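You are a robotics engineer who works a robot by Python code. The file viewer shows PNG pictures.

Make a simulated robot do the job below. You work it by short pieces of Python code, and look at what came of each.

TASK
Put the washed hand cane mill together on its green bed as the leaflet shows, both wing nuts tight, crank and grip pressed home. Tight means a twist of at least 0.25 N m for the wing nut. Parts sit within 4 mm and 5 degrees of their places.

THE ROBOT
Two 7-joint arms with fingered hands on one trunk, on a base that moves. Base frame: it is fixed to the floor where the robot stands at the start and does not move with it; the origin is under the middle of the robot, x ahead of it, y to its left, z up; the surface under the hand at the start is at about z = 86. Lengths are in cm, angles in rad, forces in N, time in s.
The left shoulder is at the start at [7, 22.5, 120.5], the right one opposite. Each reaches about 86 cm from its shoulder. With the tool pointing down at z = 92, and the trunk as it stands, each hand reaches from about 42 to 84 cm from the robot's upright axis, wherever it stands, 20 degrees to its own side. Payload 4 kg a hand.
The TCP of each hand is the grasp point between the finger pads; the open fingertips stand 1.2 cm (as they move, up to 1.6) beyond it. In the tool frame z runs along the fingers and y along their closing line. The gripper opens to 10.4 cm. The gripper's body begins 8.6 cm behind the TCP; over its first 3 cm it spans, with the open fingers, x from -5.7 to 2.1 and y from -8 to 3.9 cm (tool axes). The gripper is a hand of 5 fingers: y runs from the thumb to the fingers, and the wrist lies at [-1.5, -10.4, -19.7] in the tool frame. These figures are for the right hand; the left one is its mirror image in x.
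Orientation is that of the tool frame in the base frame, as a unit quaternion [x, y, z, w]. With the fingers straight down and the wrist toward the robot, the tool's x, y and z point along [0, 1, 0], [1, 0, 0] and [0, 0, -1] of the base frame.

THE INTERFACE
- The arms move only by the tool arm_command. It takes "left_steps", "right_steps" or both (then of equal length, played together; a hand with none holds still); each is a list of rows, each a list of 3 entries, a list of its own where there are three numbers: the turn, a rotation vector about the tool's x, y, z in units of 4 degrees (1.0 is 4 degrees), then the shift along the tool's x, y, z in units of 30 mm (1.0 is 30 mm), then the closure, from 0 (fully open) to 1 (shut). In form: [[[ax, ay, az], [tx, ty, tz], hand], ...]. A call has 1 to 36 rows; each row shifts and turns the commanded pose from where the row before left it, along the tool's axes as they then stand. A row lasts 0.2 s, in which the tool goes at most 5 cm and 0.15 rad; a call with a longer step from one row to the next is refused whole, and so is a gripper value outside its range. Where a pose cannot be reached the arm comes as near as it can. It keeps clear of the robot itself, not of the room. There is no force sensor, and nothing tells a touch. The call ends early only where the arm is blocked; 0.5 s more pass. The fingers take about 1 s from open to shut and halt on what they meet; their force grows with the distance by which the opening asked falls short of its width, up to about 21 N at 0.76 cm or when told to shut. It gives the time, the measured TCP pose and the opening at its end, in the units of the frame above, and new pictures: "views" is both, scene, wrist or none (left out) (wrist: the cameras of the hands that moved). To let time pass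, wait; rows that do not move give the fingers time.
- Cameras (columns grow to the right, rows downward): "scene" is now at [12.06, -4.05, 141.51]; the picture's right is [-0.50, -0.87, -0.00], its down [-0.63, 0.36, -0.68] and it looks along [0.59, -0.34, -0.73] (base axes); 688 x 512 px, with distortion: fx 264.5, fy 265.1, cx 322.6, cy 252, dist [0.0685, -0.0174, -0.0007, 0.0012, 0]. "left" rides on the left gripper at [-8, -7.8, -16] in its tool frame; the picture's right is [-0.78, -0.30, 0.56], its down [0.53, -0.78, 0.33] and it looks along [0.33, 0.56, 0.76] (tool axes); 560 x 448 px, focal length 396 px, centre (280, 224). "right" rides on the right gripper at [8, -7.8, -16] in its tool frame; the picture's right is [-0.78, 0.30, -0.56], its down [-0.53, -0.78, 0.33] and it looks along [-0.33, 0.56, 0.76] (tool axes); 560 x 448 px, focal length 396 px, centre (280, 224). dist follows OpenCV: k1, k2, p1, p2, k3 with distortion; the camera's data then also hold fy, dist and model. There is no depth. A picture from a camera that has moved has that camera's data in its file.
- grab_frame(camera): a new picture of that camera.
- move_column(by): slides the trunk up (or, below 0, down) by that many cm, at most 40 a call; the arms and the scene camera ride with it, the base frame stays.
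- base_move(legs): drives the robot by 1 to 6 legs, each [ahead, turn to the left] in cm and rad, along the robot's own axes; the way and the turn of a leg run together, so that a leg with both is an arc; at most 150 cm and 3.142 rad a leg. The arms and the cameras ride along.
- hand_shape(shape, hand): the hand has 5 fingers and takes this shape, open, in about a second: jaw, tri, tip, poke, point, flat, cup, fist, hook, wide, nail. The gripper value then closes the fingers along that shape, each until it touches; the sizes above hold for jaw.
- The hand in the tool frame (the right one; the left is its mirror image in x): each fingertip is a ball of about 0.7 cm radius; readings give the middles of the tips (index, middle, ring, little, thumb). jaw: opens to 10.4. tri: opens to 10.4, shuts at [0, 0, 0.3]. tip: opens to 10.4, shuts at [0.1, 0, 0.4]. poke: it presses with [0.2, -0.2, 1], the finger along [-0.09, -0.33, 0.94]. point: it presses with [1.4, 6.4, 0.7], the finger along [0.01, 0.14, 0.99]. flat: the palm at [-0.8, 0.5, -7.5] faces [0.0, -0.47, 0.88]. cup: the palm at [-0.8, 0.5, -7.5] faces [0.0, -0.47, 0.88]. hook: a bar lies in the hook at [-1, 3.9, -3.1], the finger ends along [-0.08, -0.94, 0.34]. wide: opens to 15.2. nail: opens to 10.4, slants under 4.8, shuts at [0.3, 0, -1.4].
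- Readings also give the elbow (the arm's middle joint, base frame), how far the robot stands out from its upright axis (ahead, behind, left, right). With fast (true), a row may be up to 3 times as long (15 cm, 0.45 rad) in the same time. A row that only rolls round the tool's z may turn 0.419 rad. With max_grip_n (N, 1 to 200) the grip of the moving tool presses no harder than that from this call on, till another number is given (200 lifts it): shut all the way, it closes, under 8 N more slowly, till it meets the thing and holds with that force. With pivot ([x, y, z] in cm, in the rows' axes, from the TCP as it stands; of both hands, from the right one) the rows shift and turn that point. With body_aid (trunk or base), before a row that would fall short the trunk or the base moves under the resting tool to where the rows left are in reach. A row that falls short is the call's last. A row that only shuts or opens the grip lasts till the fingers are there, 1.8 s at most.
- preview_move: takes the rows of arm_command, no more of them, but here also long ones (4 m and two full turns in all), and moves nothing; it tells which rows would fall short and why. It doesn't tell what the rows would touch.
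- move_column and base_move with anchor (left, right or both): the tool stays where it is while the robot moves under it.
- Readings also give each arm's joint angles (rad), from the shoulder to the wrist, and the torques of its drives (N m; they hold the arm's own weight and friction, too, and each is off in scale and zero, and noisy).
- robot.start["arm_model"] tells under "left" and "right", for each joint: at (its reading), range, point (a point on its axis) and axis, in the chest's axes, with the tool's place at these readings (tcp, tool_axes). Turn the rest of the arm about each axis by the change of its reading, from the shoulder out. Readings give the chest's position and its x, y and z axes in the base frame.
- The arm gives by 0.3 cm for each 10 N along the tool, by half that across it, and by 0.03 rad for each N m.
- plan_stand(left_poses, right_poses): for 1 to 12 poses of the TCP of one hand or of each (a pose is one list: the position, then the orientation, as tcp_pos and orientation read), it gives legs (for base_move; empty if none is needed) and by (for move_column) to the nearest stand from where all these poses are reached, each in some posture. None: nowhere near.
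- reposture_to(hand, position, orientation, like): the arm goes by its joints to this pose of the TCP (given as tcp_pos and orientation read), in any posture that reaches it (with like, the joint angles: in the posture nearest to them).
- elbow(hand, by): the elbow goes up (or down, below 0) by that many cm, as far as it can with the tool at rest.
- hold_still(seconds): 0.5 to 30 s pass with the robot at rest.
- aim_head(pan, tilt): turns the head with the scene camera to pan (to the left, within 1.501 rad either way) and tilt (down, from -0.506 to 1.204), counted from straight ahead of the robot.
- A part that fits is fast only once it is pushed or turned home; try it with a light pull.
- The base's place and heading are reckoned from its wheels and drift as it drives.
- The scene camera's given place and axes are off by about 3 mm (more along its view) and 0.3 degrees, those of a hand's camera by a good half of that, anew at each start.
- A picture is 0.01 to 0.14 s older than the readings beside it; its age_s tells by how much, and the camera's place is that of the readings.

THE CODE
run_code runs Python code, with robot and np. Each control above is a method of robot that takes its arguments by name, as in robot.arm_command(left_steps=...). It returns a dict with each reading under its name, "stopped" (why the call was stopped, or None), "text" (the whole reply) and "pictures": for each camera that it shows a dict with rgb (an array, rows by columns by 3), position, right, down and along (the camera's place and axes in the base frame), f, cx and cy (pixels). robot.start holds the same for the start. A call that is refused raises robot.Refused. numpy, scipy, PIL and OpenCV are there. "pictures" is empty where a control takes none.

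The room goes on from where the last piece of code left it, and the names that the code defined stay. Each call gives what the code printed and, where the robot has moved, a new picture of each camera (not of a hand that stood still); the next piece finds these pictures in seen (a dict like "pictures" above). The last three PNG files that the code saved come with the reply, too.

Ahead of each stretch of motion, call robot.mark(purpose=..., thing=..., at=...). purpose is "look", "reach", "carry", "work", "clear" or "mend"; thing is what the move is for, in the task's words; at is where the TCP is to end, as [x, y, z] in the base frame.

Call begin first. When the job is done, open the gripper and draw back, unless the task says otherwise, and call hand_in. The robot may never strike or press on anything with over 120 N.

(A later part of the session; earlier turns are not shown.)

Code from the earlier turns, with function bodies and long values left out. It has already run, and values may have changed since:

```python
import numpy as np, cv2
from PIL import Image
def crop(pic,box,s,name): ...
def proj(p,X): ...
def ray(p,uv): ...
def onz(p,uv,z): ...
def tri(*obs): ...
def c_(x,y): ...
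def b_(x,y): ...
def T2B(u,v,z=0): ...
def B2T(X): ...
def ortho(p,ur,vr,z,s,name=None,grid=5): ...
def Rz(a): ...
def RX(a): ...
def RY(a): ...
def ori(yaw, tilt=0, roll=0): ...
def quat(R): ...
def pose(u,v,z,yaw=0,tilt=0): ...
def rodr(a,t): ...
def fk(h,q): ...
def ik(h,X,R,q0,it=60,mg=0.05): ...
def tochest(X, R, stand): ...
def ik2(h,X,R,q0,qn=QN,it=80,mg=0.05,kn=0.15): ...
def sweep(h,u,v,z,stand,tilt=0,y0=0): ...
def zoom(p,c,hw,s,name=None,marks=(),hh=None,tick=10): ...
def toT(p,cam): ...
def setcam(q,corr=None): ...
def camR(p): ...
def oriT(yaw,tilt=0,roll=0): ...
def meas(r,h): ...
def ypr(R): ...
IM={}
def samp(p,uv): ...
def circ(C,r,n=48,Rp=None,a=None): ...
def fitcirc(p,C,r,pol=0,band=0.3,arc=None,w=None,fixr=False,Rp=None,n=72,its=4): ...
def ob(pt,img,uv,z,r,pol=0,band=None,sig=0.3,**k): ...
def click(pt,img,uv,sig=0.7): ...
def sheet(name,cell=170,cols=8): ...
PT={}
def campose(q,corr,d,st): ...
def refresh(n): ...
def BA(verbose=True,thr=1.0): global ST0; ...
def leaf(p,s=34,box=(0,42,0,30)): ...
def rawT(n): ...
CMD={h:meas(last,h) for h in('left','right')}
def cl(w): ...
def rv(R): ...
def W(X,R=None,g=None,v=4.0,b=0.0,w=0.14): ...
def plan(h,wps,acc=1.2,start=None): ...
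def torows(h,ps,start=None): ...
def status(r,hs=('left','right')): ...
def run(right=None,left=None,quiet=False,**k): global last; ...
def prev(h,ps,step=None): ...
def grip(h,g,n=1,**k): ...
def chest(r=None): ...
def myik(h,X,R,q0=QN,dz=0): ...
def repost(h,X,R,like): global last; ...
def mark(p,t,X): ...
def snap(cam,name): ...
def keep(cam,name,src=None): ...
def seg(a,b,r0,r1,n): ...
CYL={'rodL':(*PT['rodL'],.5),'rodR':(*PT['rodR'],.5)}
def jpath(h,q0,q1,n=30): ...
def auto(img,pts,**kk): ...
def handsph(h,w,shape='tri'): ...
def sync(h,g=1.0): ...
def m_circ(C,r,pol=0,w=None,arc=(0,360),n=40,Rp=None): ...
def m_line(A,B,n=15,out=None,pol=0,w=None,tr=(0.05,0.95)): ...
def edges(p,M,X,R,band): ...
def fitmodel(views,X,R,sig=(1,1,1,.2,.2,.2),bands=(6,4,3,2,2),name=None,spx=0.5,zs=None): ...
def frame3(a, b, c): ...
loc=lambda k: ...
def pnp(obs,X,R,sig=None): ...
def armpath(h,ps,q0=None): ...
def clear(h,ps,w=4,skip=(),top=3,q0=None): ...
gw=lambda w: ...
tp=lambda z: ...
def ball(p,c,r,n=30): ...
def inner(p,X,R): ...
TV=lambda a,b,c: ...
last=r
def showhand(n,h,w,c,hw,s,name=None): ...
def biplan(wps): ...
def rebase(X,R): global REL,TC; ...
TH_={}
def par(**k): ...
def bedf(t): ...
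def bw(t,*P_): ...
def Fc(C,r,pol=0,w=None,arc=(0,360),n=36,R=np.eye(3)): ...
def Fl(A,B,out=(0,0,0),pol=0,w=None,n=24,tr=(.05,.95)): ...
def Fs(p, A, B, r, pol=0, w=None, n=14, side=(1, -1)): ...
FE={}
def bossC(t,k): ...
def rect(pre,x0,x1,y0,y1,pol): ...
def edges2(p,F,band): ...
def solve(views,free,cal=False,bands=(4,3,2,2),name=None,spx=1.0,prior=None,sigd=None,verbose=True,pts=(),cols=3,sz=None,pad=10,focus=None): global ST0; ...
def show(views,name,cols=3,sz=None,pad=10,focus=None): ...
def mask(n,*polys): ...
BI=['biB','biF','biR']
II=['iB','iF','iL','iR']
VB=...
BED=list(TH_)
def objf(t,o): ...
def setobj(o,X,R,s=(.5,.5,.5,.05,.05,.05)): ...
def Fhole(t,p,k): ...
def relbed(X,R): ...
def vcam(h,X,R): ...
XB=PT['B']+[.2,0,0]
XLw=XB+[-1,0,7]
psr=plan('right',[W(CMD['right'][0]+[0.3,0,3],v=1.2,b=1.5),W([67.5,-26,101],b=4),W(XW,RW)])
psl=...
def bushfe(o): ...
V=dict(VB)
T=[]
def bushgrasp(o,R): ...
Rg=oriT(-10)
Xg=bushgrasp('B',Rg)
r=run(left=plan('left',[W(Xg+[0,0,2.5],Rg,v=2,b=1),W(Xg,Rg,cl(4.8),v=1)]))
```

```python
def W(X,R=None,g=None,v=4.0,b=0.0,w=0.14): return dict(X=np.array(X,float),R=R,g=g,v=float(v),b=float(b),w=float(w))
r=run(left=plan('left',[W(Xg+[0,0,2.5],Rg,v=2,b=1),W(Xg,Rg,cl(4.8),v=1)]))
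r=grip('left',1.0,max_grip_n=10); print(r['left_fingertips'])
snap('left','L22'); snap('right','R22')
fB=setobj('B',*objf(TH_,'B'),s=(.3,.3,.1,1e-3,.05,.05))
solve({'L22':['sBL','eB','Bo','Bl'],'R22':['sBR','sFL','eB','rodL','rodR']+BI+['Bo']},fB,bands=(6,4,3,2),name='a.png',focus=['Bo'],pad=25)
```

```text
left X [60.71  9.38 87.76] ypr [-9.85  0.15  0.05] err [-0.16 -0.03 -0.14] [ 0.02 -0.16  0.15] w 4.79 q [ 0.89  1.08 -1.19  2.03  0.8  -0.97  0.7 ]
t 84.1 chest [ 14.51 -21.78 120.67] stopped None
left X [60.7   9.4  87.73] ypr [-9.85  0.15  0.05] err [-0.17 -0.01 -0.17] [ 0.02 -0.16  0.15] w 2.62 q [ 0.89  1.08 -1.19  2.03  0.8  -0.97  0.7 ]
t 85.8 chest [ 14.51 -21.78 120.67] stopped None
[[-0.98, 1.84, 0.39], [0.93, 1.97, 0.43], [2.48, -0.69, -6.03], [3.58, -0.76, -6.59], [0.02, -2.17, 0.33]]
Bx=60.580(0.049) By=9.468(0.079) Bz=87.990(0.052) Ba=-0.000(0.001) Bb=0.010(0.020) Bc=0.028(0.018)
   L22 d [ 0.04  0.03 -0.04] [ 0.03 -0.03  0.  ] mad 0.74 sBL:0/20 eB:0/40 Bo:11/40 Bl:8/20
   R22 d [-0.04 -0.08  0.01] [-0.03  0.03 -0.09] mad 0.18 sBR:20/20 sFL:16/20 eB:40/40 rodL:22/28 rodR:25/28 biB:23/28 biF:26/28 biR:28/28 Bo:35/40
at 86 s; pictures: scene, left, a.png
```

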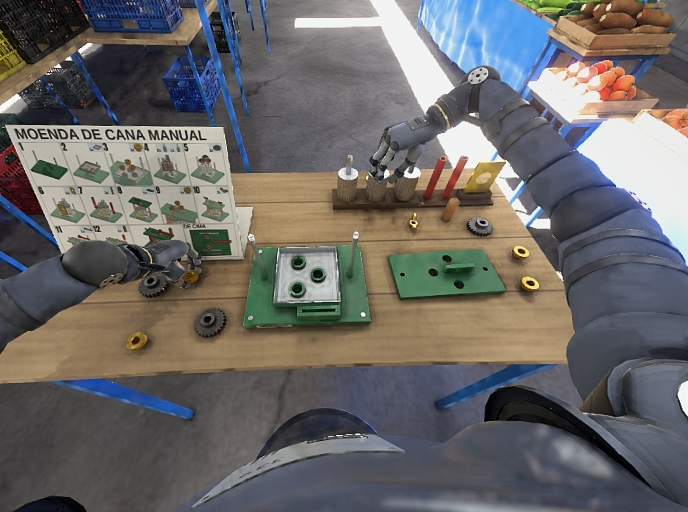

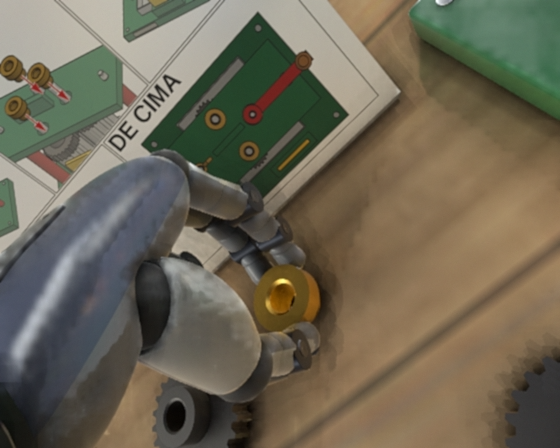

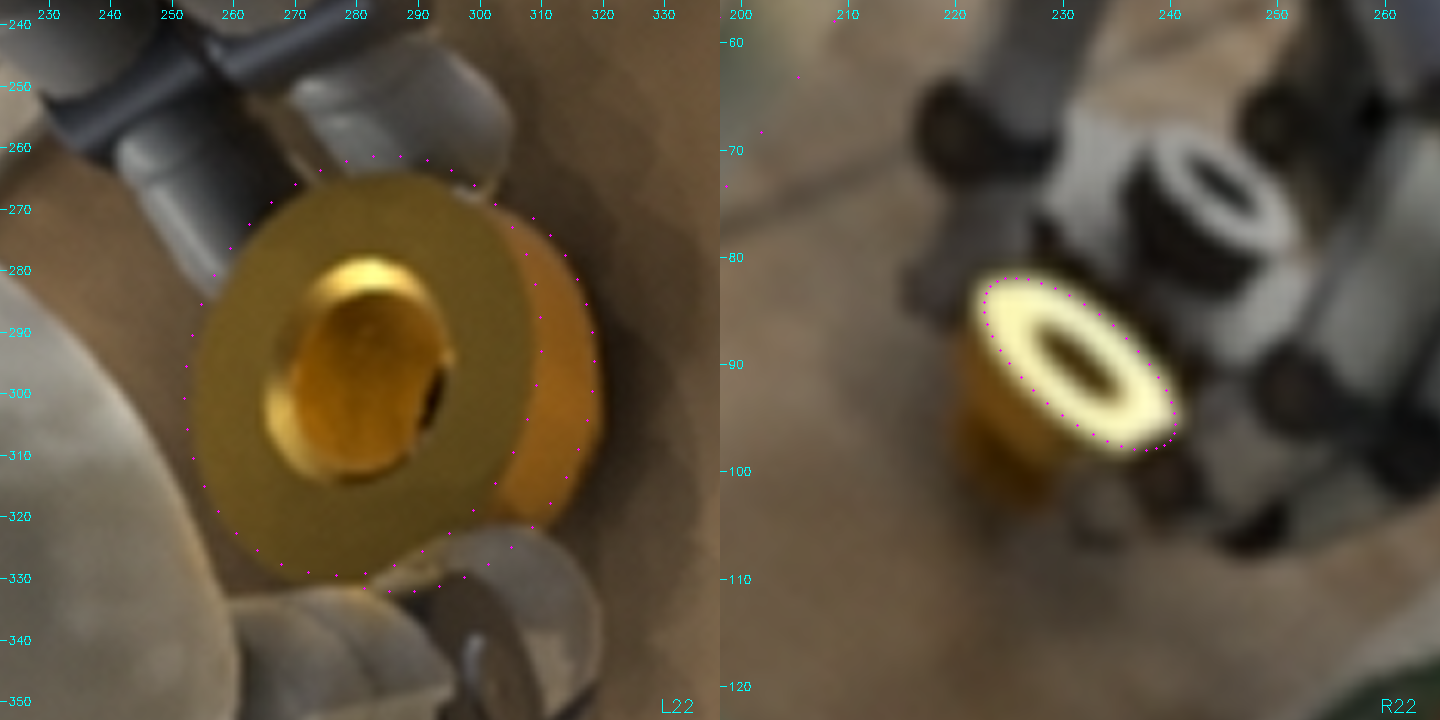

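```python
sync('left',0.7)
for k,s in(('rodL',1),('rodR',-1)): CYL[k]=(*bw(TH_,0,s*TH_['ry'],15.5),.47)
Xo=objf(TH_,'B')[0]; rel=CMD['left'][1].T@(Xo-CMD['left'][0]); print(rel)
def bushtop(k): return bossC(TH_,k)+[0,0,TH_['fh']]
Rp=oriT(5); Xp=bushtop('B')-Rp@rel+[0,0,1.9]
ps=plan('left',[W(CMD['left'][0]+[-.5,0,4],v=2,b=2),W([51.5,1.5,95.5],oriT(-12,-4),b=5),W([51,-16.5,95.5],oriT(-8,-2),b=4),W(Xp+[0,-.3,2.5],Rp,v=3,b=2),W(Xp,Rp,v=1.2)])
print(clear('left',ps,3)); prev('left',ps)
mark('carry','bush',Xp-[0,0,1.9]); r=run(left=ps); print(r['left_fingertips'])
snap('left','L23'); snap('right','R23'); snap('scene','S23')
```

```text
[ 0.03 -0.18 -0.21]
([('rodL', (1.9, 16, [4, -3, -11])), ('leaflet', (2.9, 0, [1, 2, 0])), ('rodR', (4.4, 16, [-8, -8, -17]))], 'IK ok', [1.07, 0.29, -1.34, 1.92, 0.49, -1.67, 1.33], 'elbow', [44.0, 14.0, 106.0])
left 17 rows: ['every row is in reach']
left X [ 63.29 -16.06  92.  ] ypr [ 4.82  0.09 -0.07] err [-0.02 -0.15  0.13] [-0.06 -0.1  -0.18] w 2.59 q [ 1.09  0.29 -1.35  1.92  0.51 -1.67  1.34]
t 89.7 chest [ 14.43 -21.71 120.49] stopped None
[[-0.98, 1.84, 0.39], [0.91, 1.83, 0.42], [2.55, -0.5, -6.57], [3.7, -0.58, -7.08], [0.02, -2.17, 0.33]]
at 90 s; pictures: scene, left
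```

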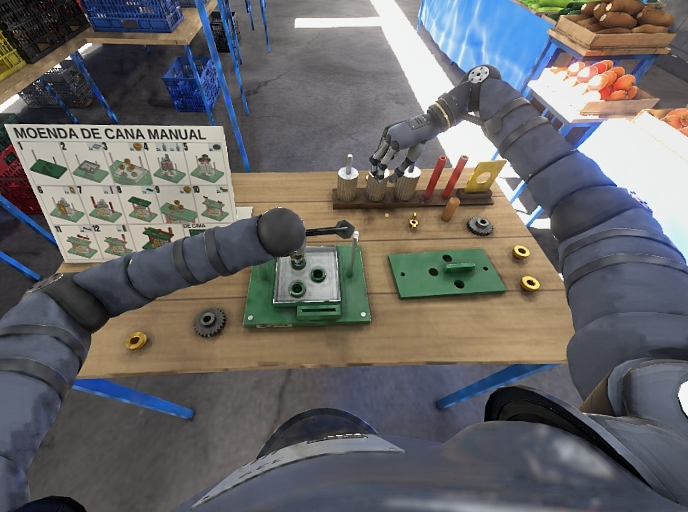

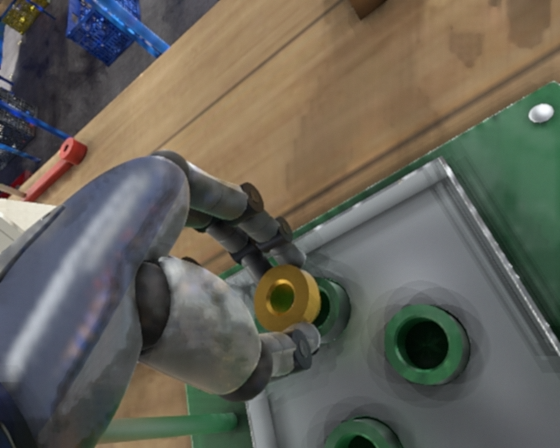

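```python
def hidehand(n,extra=(),w=3):
    p=IM[n]; h=p['cam']; m=np.zeros(p['rgb'].shape[:2],np.uint8)
    poly=np.array([(0,448),(0,255),(120,160),(165,145),(200,175),(262,185),(275,215),(295,222),(305,262),(270,262),(252,285),(255,330),(285,331),(300,319),(322,325),(320,365),(275,380),(235,405),(150,365),(95,448)])
    if h=='right': poly[:,0]=559-poly[:,0]
    cv2.fillPoly(m,[poly.astype(np.int32)]+[np.array(e,np.int32) for e in extra],1); p['mask']=m>0
def held(h,rel): X,R=meas(last,h); return X+R@rel
hidehand('L23'); fB=setobj('B',held('left',rel),np.eye(3),s=(.3,.3,.3,1e-3,.05,.05))
V={'L23':['sBR','eB','boR','biR','boF','biF','rodL','Bo','Bl','Bi'],'R23':['sBR','sFL','eB','rodR','biF','biR','boR','Bo','Bl','Bb']}
solve(V,fB+['fr','fb','fH','fi'],bands=(5,4,3,2,2),name='a.png',focus=['Bo','Bb'],pad=28)
def offs(o,tgt): X,R=objf(TH_,o); print('top',X-tgt,'bottom',X-R[:,2]*TH_['fH']-tgt,'tilt',np.degrees([TH_[o+'b'],TH_[o+'c']]))
offs('B',bossC(TH_,'B'))
```

```text
Bx=63.129(0.017) By=-15.853(0.026) Bz=92.132(0.033) Ba=0.000(0.001) Bb=-0.003(0.017) Bc=-0.001(0.016) fr=1.656(0.013) fb=1.072(0.085) fH=2.099(0.087) fi=0.701(0.013)
   L23 d [ 0.01 -0.03 -0.01] [-0.02 -0.01 -0.06] mad 0.24 sBR:20/20 eB:24/40 boR:20/28 biR:28/28 boF:4/28 biF:7/28 rodL:13/28 Bo:16/40 Bl:10/20 Bi:23/24
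   R23 d [-0.04 -0.08  0.05] [-0.08  0.04 -0.04] mad 0.17 sBR:20/20 sFL:17/20 eB:40/40 rodR:23/28 biF:26/28 biR:28/28 boR:26/28 Bo:39/40 Bl:9/20 Bb:10/10
top [-0.    0.03  2.82] bottom [0.   0.03 0.72] tilt [-0.19 -0.04]
at 90 s; pictures: a.png
```

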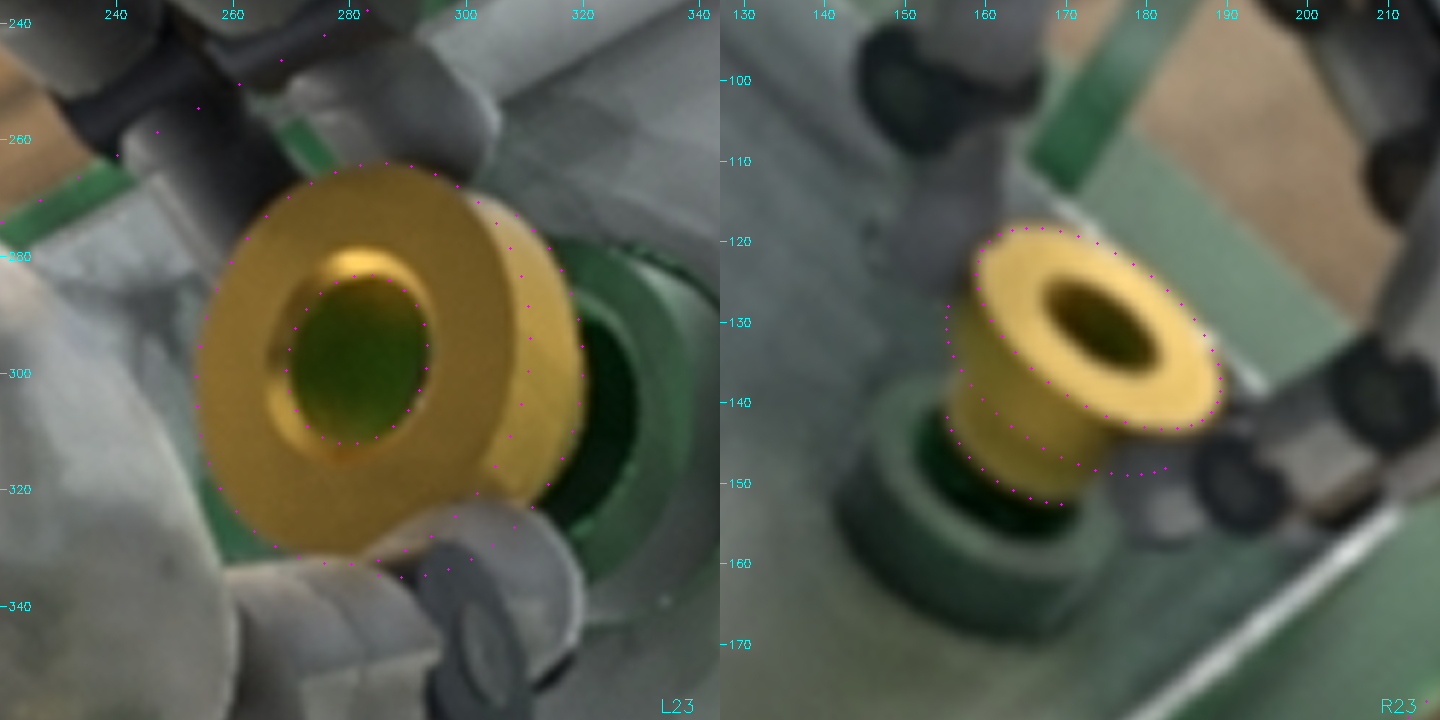

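```python
TH_['Bz']+=.1; TH_['fh']=1.0; TH_['fr']=1.64
V={'L23':['sBR','eB','boR','biR','boF','biF','rodL','Bo','Bl'],'R23':['sBR','sFL','eB','rodR','biF','biR','boR','Bo','Bb']}
solve(V,fB+['fr','fh','fH'],bands=(4,3,2,2),name='a.png',focus=['Bo','Bb'],pad=22)
offs('B',bossC(TH_,'B'))
```

```text
Bx=63.163(0.019) By=-15.803(0.029) Bz=92.144(0.036) Ba=-0.000(0.001) Bb=0.016(0.016) Bc=-0.014(0.017) fr=1.640(0.015) fh=1.032(0.055) fH=2.131(0.050)
   L23 d [ 0.02 -0.02  0.  ] [-0.05 -0.01 -0.04] mad 0.23 sBR:20/20 eB:24/40 boR:20/28 biR:27/28 boF:6/28 biF:7/28 rodL:13/28 Bo:26/40 Bl:9/20
   R23 d [-0.04 -0.08  0.03] [-0.07  0.03 -0.05] mad 0.17 sBR:20/20 sFL:17/20 eB:40/40 rodR:23/28 biF:26/28 biR:28/28 boR:26/28 Bo:37/40 Bb:10/10
top [0.03 0.08 2.83] bottom [-0.    0.05  0.7 ] tilt [ 0.92 -0.79]
at 90 s; pictures: a.png
```

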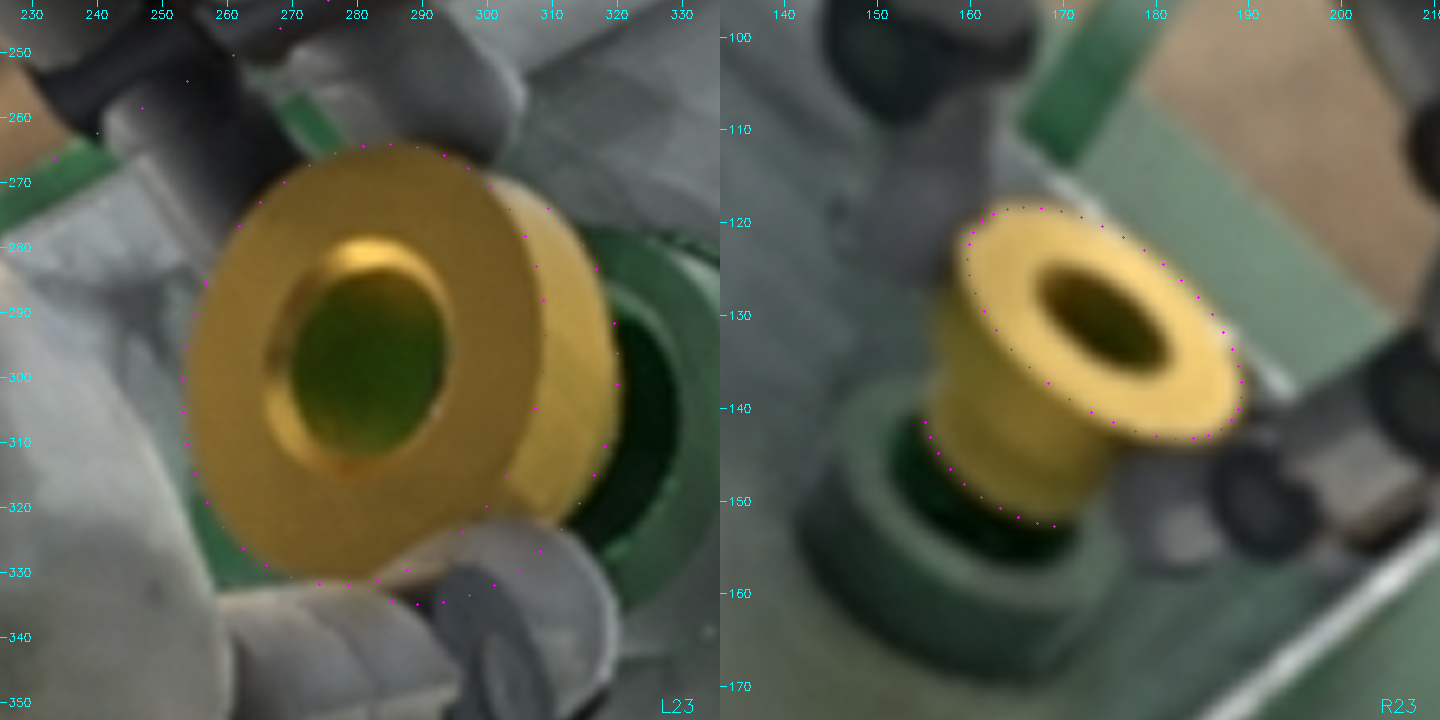

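```python
def rmove(h,d,v=.5,**k): return run(**{h:plan(h,[W(CMD[h][0]+np.array(d,float),v=v)])},**k)
r=rmove('left',[0,-.05,-1.85],v=.4)
snap('left','L24'); snap('right','R24'); hidehand('L24')
fB=setobj('B',objf(TH_,'B')[0]+[0,-.05,-1.8],np.eye(3),s=(.3,.3,.3,1e-3,.05,.05))
solve({'L24':['sBR','eB','boR','biR','boF','biF','rodL','Bo','Bl'],'R24':['sBR','sFL','eB','rodR','biF','biR','boR','Bo']},fB,bands=(5,4,3,2),name='a.png',focus=['Bo'],pad=22,verbose=False); offs('B',bossC(TH_,'B'))
```

```text
left X [ 63.38 -16.04  90.18] ypr [ 4.82  0.09 -0.07] err [ 0.07 -0.08  0.16] [-0.06 -0.1  -0.18] w 2.59 q [ 1.06  0.29 -1.37  1.9   0.47 -1.63  1.35]
t 91.0 chest [ 14.41 -21.72 120.5 ] stopped None
top [0.09 0.01 1.01] bottom [ 0.04 -0.   -1.12] tilt [ 1.11 -0.31]
at 91 s; pictures: scene, left, a.png
```

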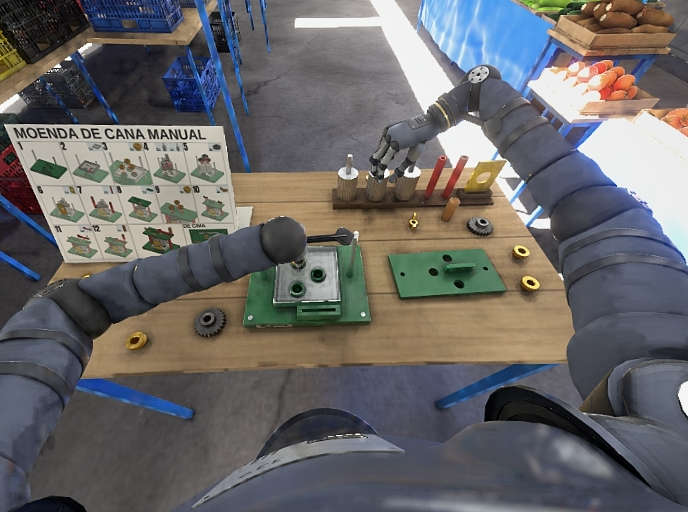

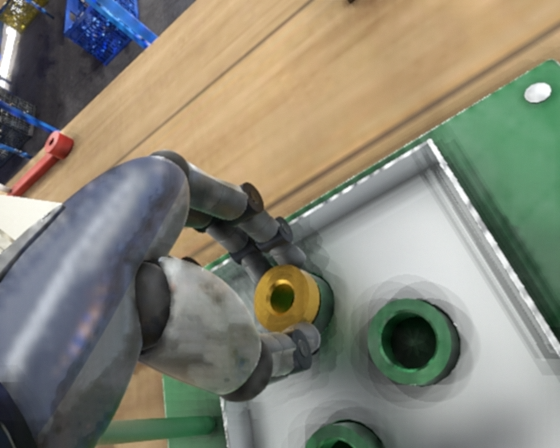

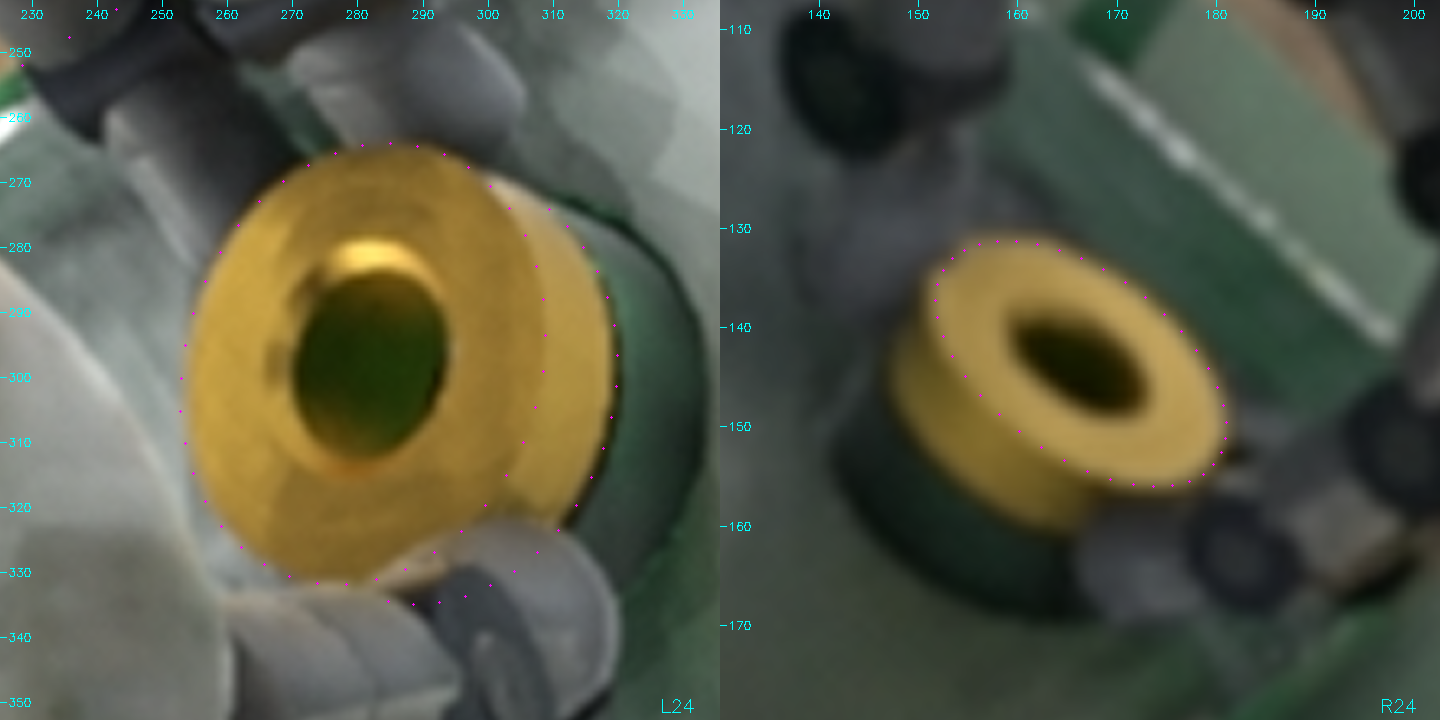

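```python
TH_['fh']=1.0
def bushgrasp(o,R): X=objf(TH_,o)[0]; return X+0.1*R[:,1]+[0,0,-.15]
Rg=oriT(-10); Xg=bushgrasp('A',Rg)
X0=CMD['left'][0]
mark('clear','bush',X0+[0,0,5]); grip('left',cl(4.6),quiet=True)
ps=plan('left',[W(X0+[0,-.3,4.5],v=2,b=2),W([51,-16,95.5],oriT(-8,-2),b=4),W([51,1.5,95.5],oriT(-12,-4),cl(5),b=5),W(Xg+[-1.5,-1,7],Rg,b=4),W(Xg+[0,0,2.5],Rg,v=2,b=1),W(Xg,Rg,cl(4.8),v=1)])
print(clear('left',ps,5)); mark('reach','bush',Xg); r=run(left=ps)
r=grip('left',1.0,max_grip_n=10); print(r['left_fingertips'])
snap('left','L25'); hidehand('L25')
fA=setobj('A',held('left',rel),np.eye(3),s=(.3,.3,.1,1e-3,.02,.02)); TH_['Az']=87.95
solve({'L25':['Ao','Al']},fA,bands=(7,5,3,2),name='a.png',pad=25)
X,R=meas(last,'left'); print(R.T@(objf(TH_,'A')[0]-X))
```

```text
([('leaflet', (1.7, 22, [1, 3, 0])), ('rodL', (1.8, 3, [4, 0, -9])), ('rodR', (3.8, 0, [-8, -8, -17]))], 'IK ok', [0.89, 1.32, -1.14, 1.54, 1.56, -0.7, -0.23], 'elbow', [20.0, 34.0, 115.0])
left X [60.42 32.05 87.61] ypr [-10.01  -0.16  -0.3 ] err [ 0.03  0.07 -0.07] [-0.27  0.21 -0.01] w 4.8 q [ 0.88  1.32 -1.13  1.54  1.56 -0.7  -0.23]
t 97.8 chest [ 14.43 -21.68 120.65] stopped None
left X [60.42 32.06 87.62] ypr [-10.01  -0.11  -0.2 ] err [ 0.03  0.08 -0.06] [-0.18  0.14 -0.01] w 2.42 q [ 0.88  1.32 -1.13  1.54  1.56 -0.7  -0.23]
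t 99.5 chest [ 14.43 -21.68 120.65] stopped None
[[-0.88, 1.88, 0.38], [0.83, 1.75, 0.41], [2.39, -0.71, -5.96], [3.61, -0.8, -6.65], [0.05, -2.15, 0.3]]
Ax=60.412(0.085) Ay=32.170(0.081) Az=87.970(0.079) Aa=-0.000(0.001) Ab=-0.002(0.014) Ac=0.006(0.014)
   L25 d [0.01 0.01 0.  ] [ 0.01 -0.01  0.  ] mad 0.22 Ao:25/40 Al:13/20
[ 0.1  -0.02 -0.35]
at 100 s; pictures: scene, left, a.png
```

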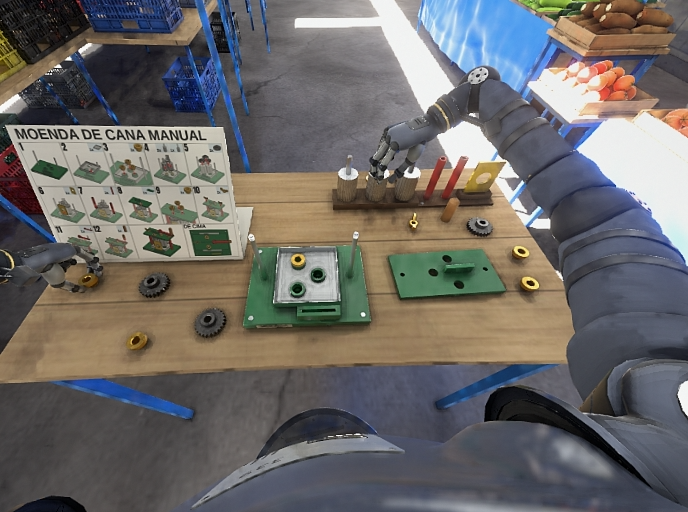

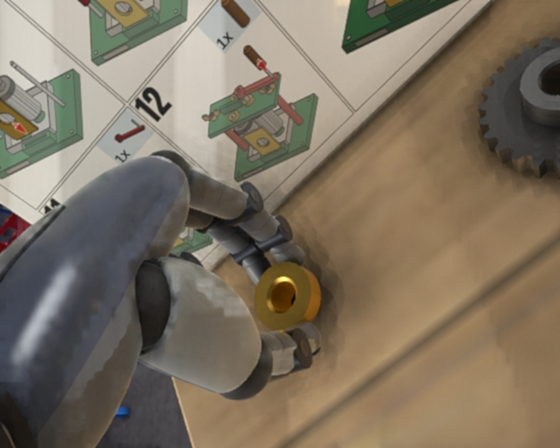

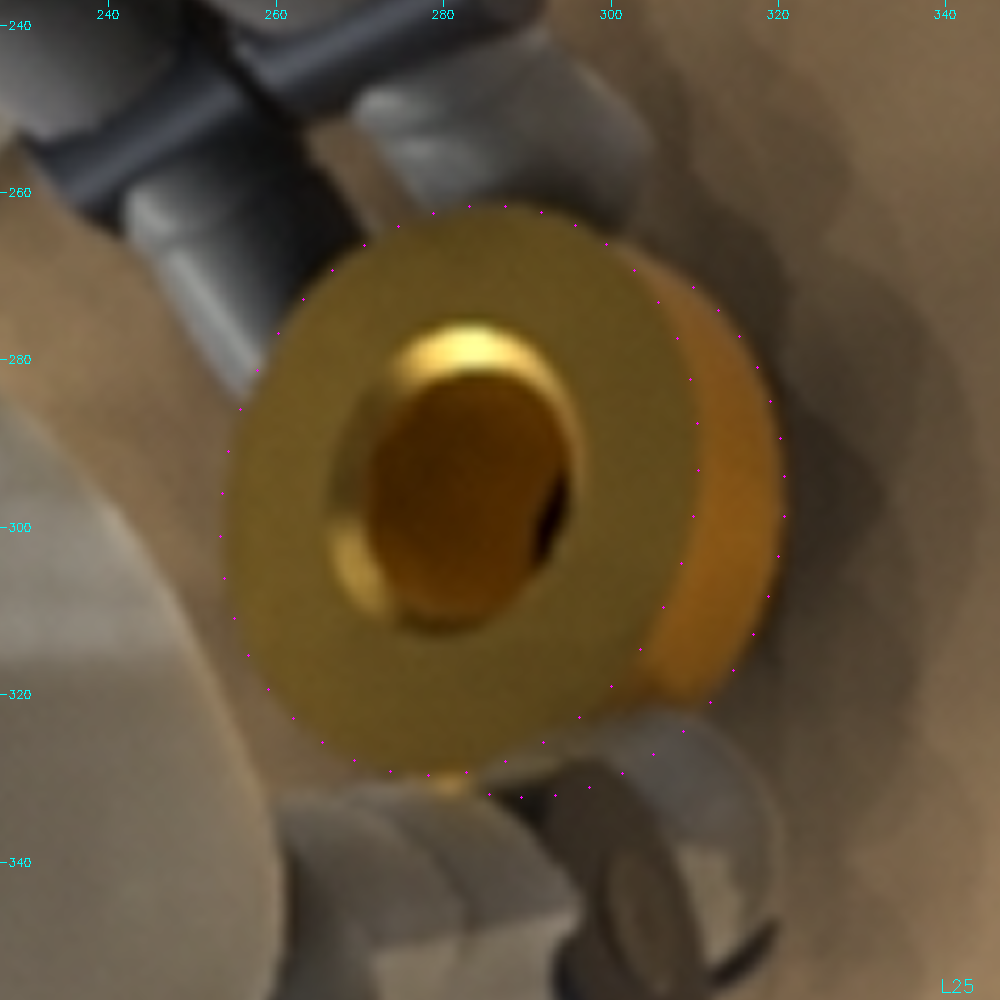

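```python
rel=np.array([0.03,-0.1,-0.3])
Rp=oriT(0); Xp=bushtop('R')-Rp@rel+[0,0,1.7]
ps=plan('left',[W(CMD['left'][0]+[-.8,-.5,5],v=2.5,b=3),W([51.5,3,95.5],oriT(-12,-4),b=7),W([51,-16,95.5],oriT(-8,-2),b=4),W(Xp+[0,0,2.5],Rp,v=3,b=2),W(Xp,Rp,v=1.2)])
print(clear('left',ps,3))
mark('carry','bush',Xp-[0,0,1.7]); r=run(left=ps)
snap('left','L26'); snap('right','R26'); hidehand('L26')
FE['seatB']=lambda t,p:Fc(bossC(t,'B')+[0,0,1.0],t['fr'],0,n=30); FE['seatR']=lambda t,p:Fc(bossC(t,'R')+[0,0,1.0],t['fr'],0,n=30)
fA=setobj('A',held('left',rel),np.eye(3),s=(.3,.3,.3,1e-3,.04,.04))
V={'L26':['sBR','eB','eR','rodR','Ao','Al'],'R26':['sBR','sFL','eB','rodR','seatB','Ao','Ab']}
solve(V,fA,bands=(6,4,3,2,2),name='a.png',focus=['Ao','Ab'],pad=28); offs('A',bossC(TH_,'R'))
```

```text
([('rodL', (2.6, 12, [1, 4, -3])), ('leaflet', (3.2, 0, [1, 4, -3])), ('rodR', (4.6, 20, [0, 0, -9]))], 'IK ok', [1.06, 0.2, -1.39, 1.96, 0.47, -1.72, 1.37], 'elbow', [45.0, 11.0, 105.0])
left X [ 59.56 -20.72  91.8 ] ypr [-0.39  0.12  0.19] err [-0.03 -0.09  0.09] [ 0.19 -0.12 -0.39] w 2.47 q [ 1.08  0.2  -1.4   1.97  0.48 -1.72  1.37]
t 104.3 chest [ 14.5  -21.8  120.39] stopped None
Ax=59.535(0.021) Ay=-20.724(0.032) Az=92.204(0.036) Aa=-0.000(0.001) Ab=0.026(0.014) Ac=0.009(0.012)
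   L26 d [0.06 0.01 0.07] [ 0.07  0.09 -0.06] mad 0.48 sBR:18/20 eB:6/40 eR:12/30 rodR:25/28 Ao:24/40 Al:13/20
   R26 d [-0.02 -0.07 -0.02] [-0.12  0.03 -0.05] mad 0.23 sBR:20/20 sFL:12/20 eB:40/40 rodR:25/28 seatB:17/30 Ao:38/40 Ab:10/10
top [ 0.05 -0.13  2.89] bottom [-0.   -0.11  0.76] tilt [1.48 0.54]
at 104 s; pictures: scene, left, a.png
```

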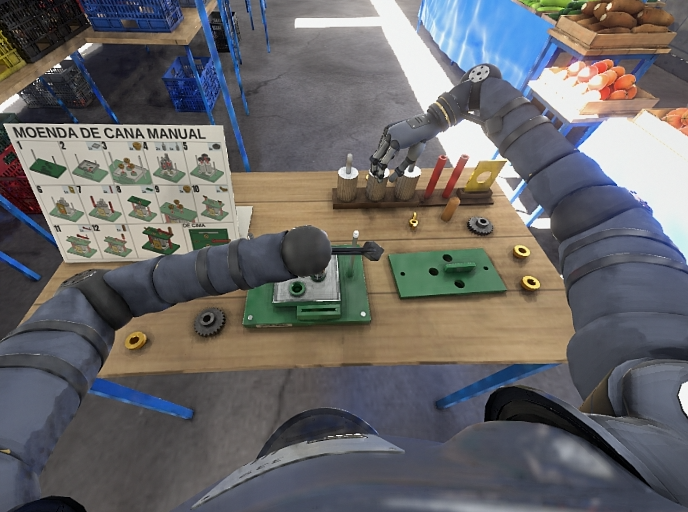

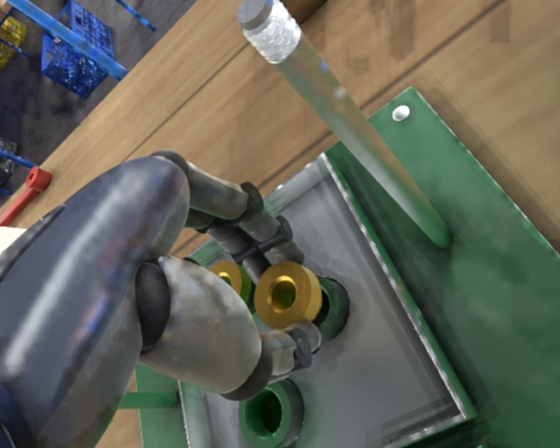

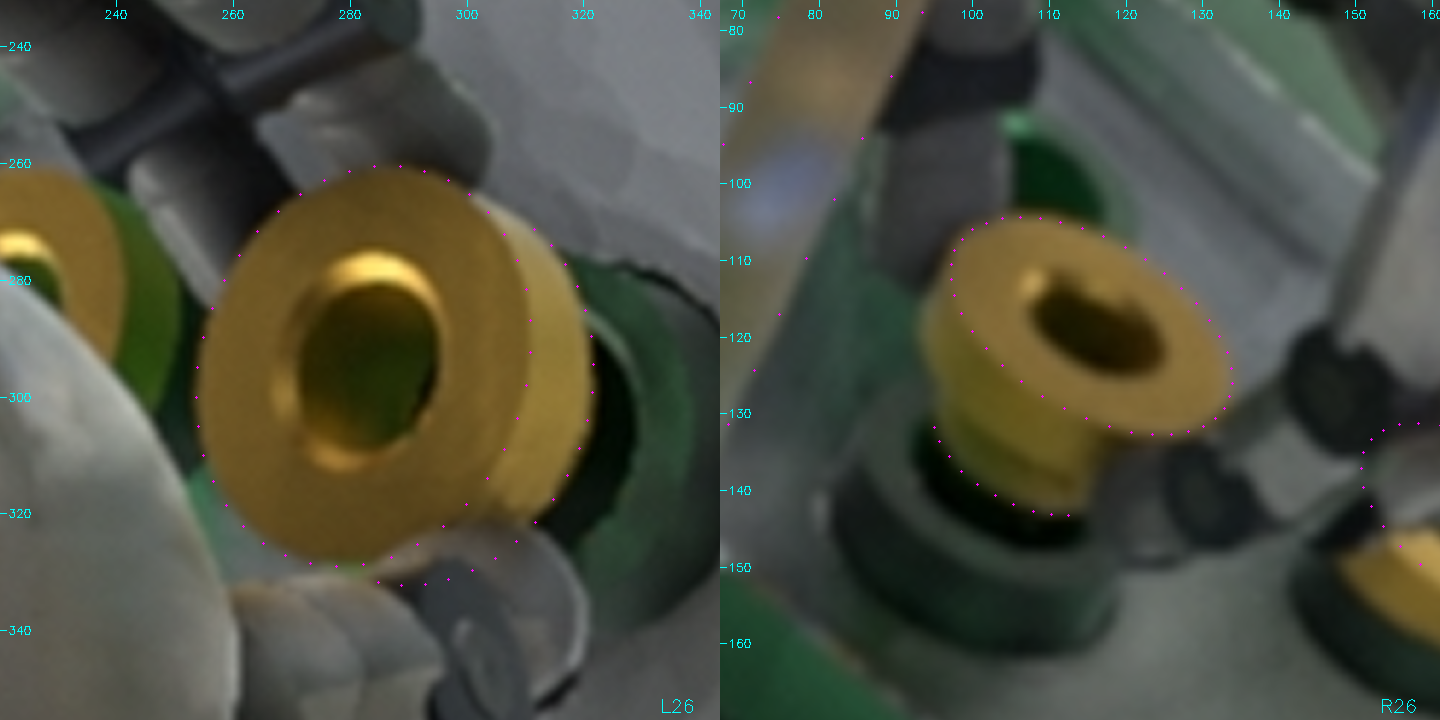

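```python
def insert(h,dxy,dz,v=.4,first=.5,**k):
    X=CMD[h][0]; return run(**{h:plan(h,[W(X+[dxy[0],dxy[1],-first],v=v),W(X+[dxy[0],dxy[1],-dz],v=v)])},**k)
r=insert('left',(-.02,.11),1.92)
snap('left','L27'); snap('right','R27'); hidehand('L27')
fA=setobj('A',bushtop('R'),np.eye(3),s=(.3,.3,.3,1e-3,.04,.04))
solve({'L27':['sBR','eB','eR','rodR','Ao','Al'],'R27':['sBR','sFL','eB','rodR','Ao']},fA,bands=(5,4,3,2),name='a.png',focus=['Ao'],pad=22,verbose=False); offs('A',bossC(TH_,'R'))
```

```text
left X [ 59.5  -20.52  89.89] ypr [-0.45  0.28  0.23] err [-0.06 -0.01  0.1 ] [ 0.23 -0.28 -0.45] w 2.44 q [ 1.05  0.21 -1.43  1.96  0.45 -1.68  1.38]
t 105.7 chest [ 14.48 -21.8  120.4 ] stopped None
top [ 0.04 -0.    1.07] bottom [ 0.01  0.06 -1.06] tilt [0.86 1.5 ]
at 106 s; pictures: scene, left, a.png
```

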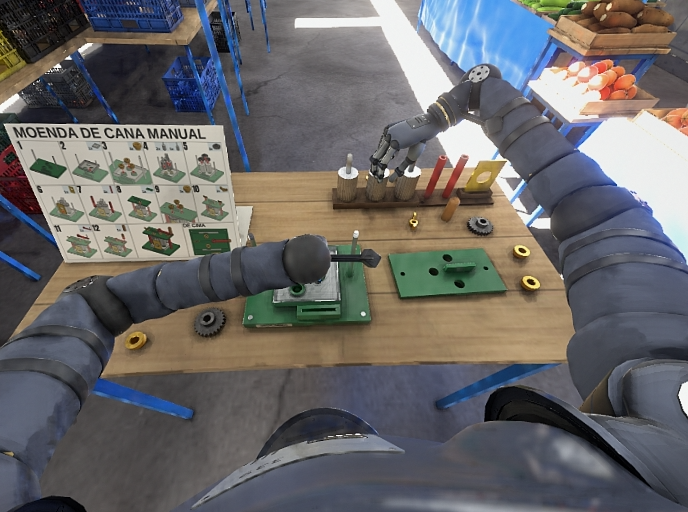

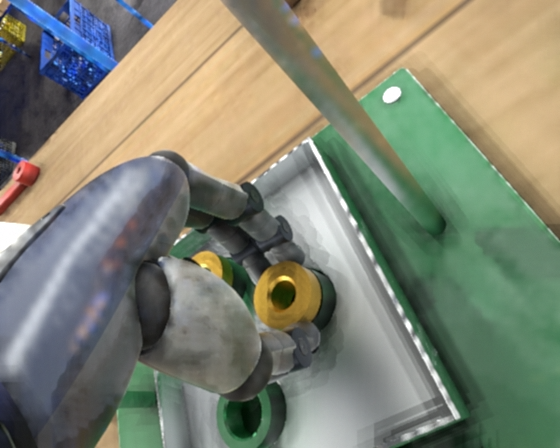

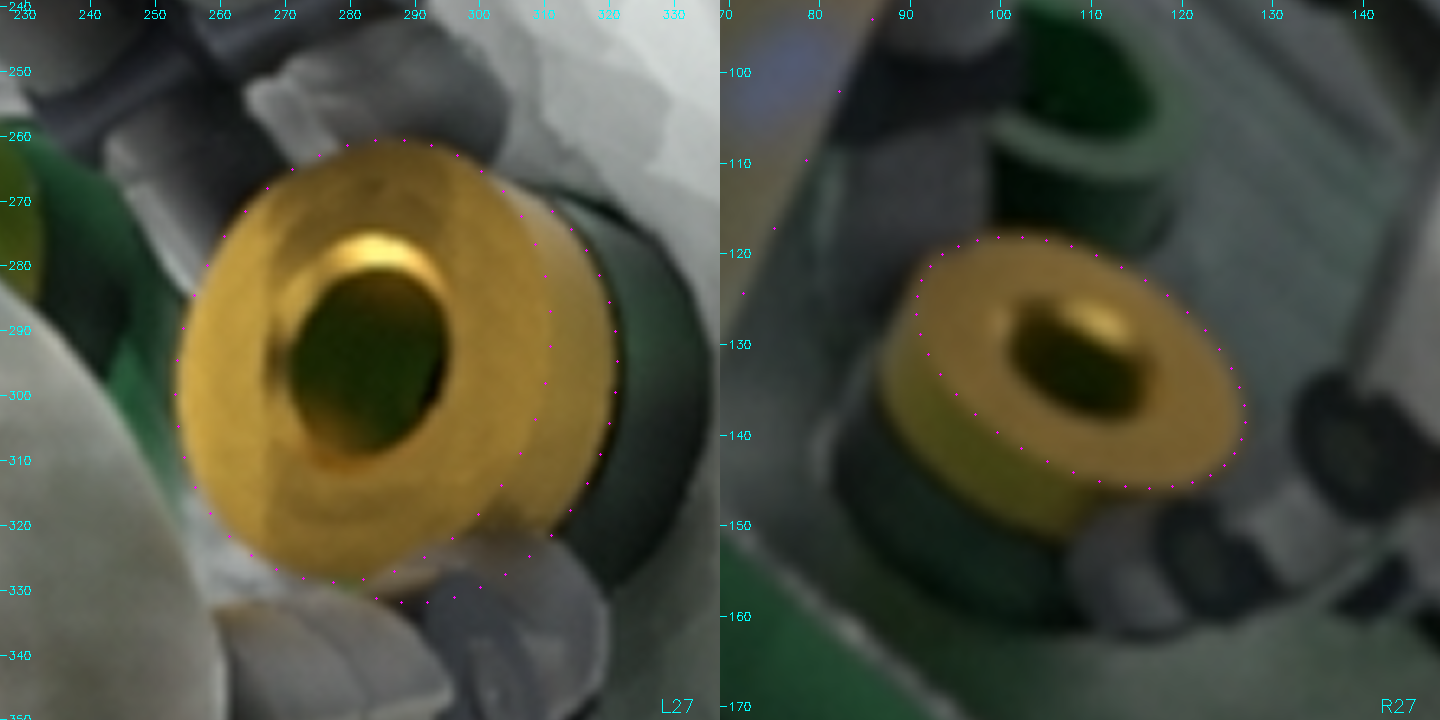

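```python
Rg=oriT(-25); Xg=bushgrasp('C',Rg); X0=CMD['left'][0]
ps=plan('left',[W(X0+[0,0,4.5],v=2,b=2),W([51,-16,95],oriT(-10,-2),b=4),W([51,1.5,95],oriT(-18,-3),cl(5),b=6),W(Xg+[0,-.5,6],Rg,b=3),W(Xg+[0,0,2.5],Rg,v=2,b=1),W(Xg,Rg,cl(4.8),v=1)])
print(clear('left',ps,5)); prev('left',ps); print(max(a[0][3] for a in armpath('left',ps)))
```

```text
([('rodL', (2.3, 6, [1, 4, -3])), ('rodR', (4.7, 0, [0, 0, -9])), ('leaflet', (13.5, 8, [1, 3, 0]))], 'IK ok', [0.8, 1.64, -1.32, 2.27, 1.11, -0.51, 0.2], 'elbow', [12.0, 34.0, 121.0])
left 18 rows: ['every row is in reach']
2.4590454403514435
at 106 s; pictures: scene
```

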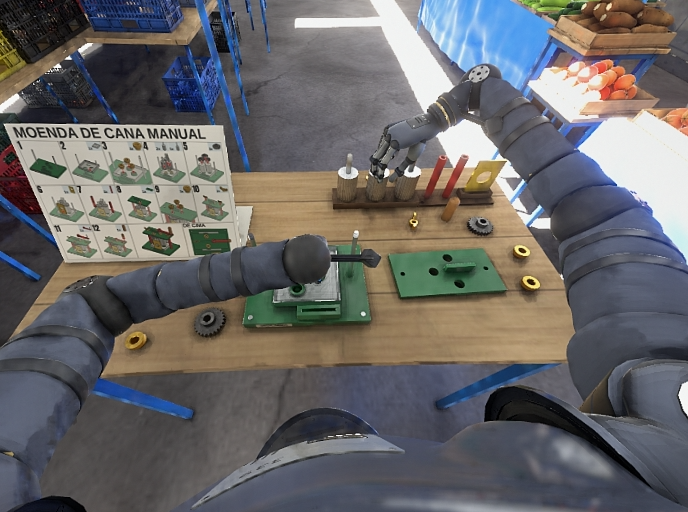

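```python
mark('clear','bush',X0+[0,0,5]); grip('left',cl(4.6),quiet=True)
ps=[(a,b,min(g,cl(4.6))) for a,b,g in ps]
mark('reach','bush',Xg); r=run(left=ps)
r=grip('left',1.0,max_grip_n=10); print(r['left_fingertips'])
snap('left','L28'); hidehand('L28')
fC=setobj('C',held('left',rel),np.eye(3),s=(.3,.3,.1,1e-3,.02,.02)); TH_['Cz']=87.95
solve({'L28':['Co','Cl']},fC,bands=(7,5,3,2),name='a.png',pad=25)
X,R=meas(last,'left'); print(R.T@(objf(TH_,'C')[0]-X))
```

```text
left X [46.03 15.49 87.94] ypr [-24.94   0.21  -0.08] err [ 0.12 -0.05  0.13] [-0.16 -0.16  0.06] w 4.82 q [ 0.76  1.63 -1.3   2.27  1.1  -0.5   0.22]
t 111.4 chest [ 14.39 -21.74 120.68] stopped None
left X [46.04 15.51 87.9 ] ypr [-24.94   0.21  -0.08] err [ 0.12 -0.03  0.09] [-0.16 -0.16  0.06] w 2.59 q [ 0.76  1.63 -1.3   2.27  1.1  -0.5   0.22]
t 113.1 chest [ 14.42 -21.73 120.68] stopped None
[[-0.86, 1.61, 0.33], [0.79, 1.79, 0.41], [2.5, -0.76, -5.98], [3.48, -0.76, -6.58], [-0.01, -2.27, 0.27]]
Cx=45.901(0.091) Cy=15.756(0.078) Cz=87.921(0.080) Ca=0.000(0.001) Cb=0.001(0.014) Cc=0.001(0.016)
   L28 d [-0.   -0.01 -0.01] [-0.01  0.   -0.  ] mad 0.20 Co:29/40 Cl:12/20
[ 0.17 -0.23 -0.02]
at 113 s; pictures: scene, left, a.png
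```

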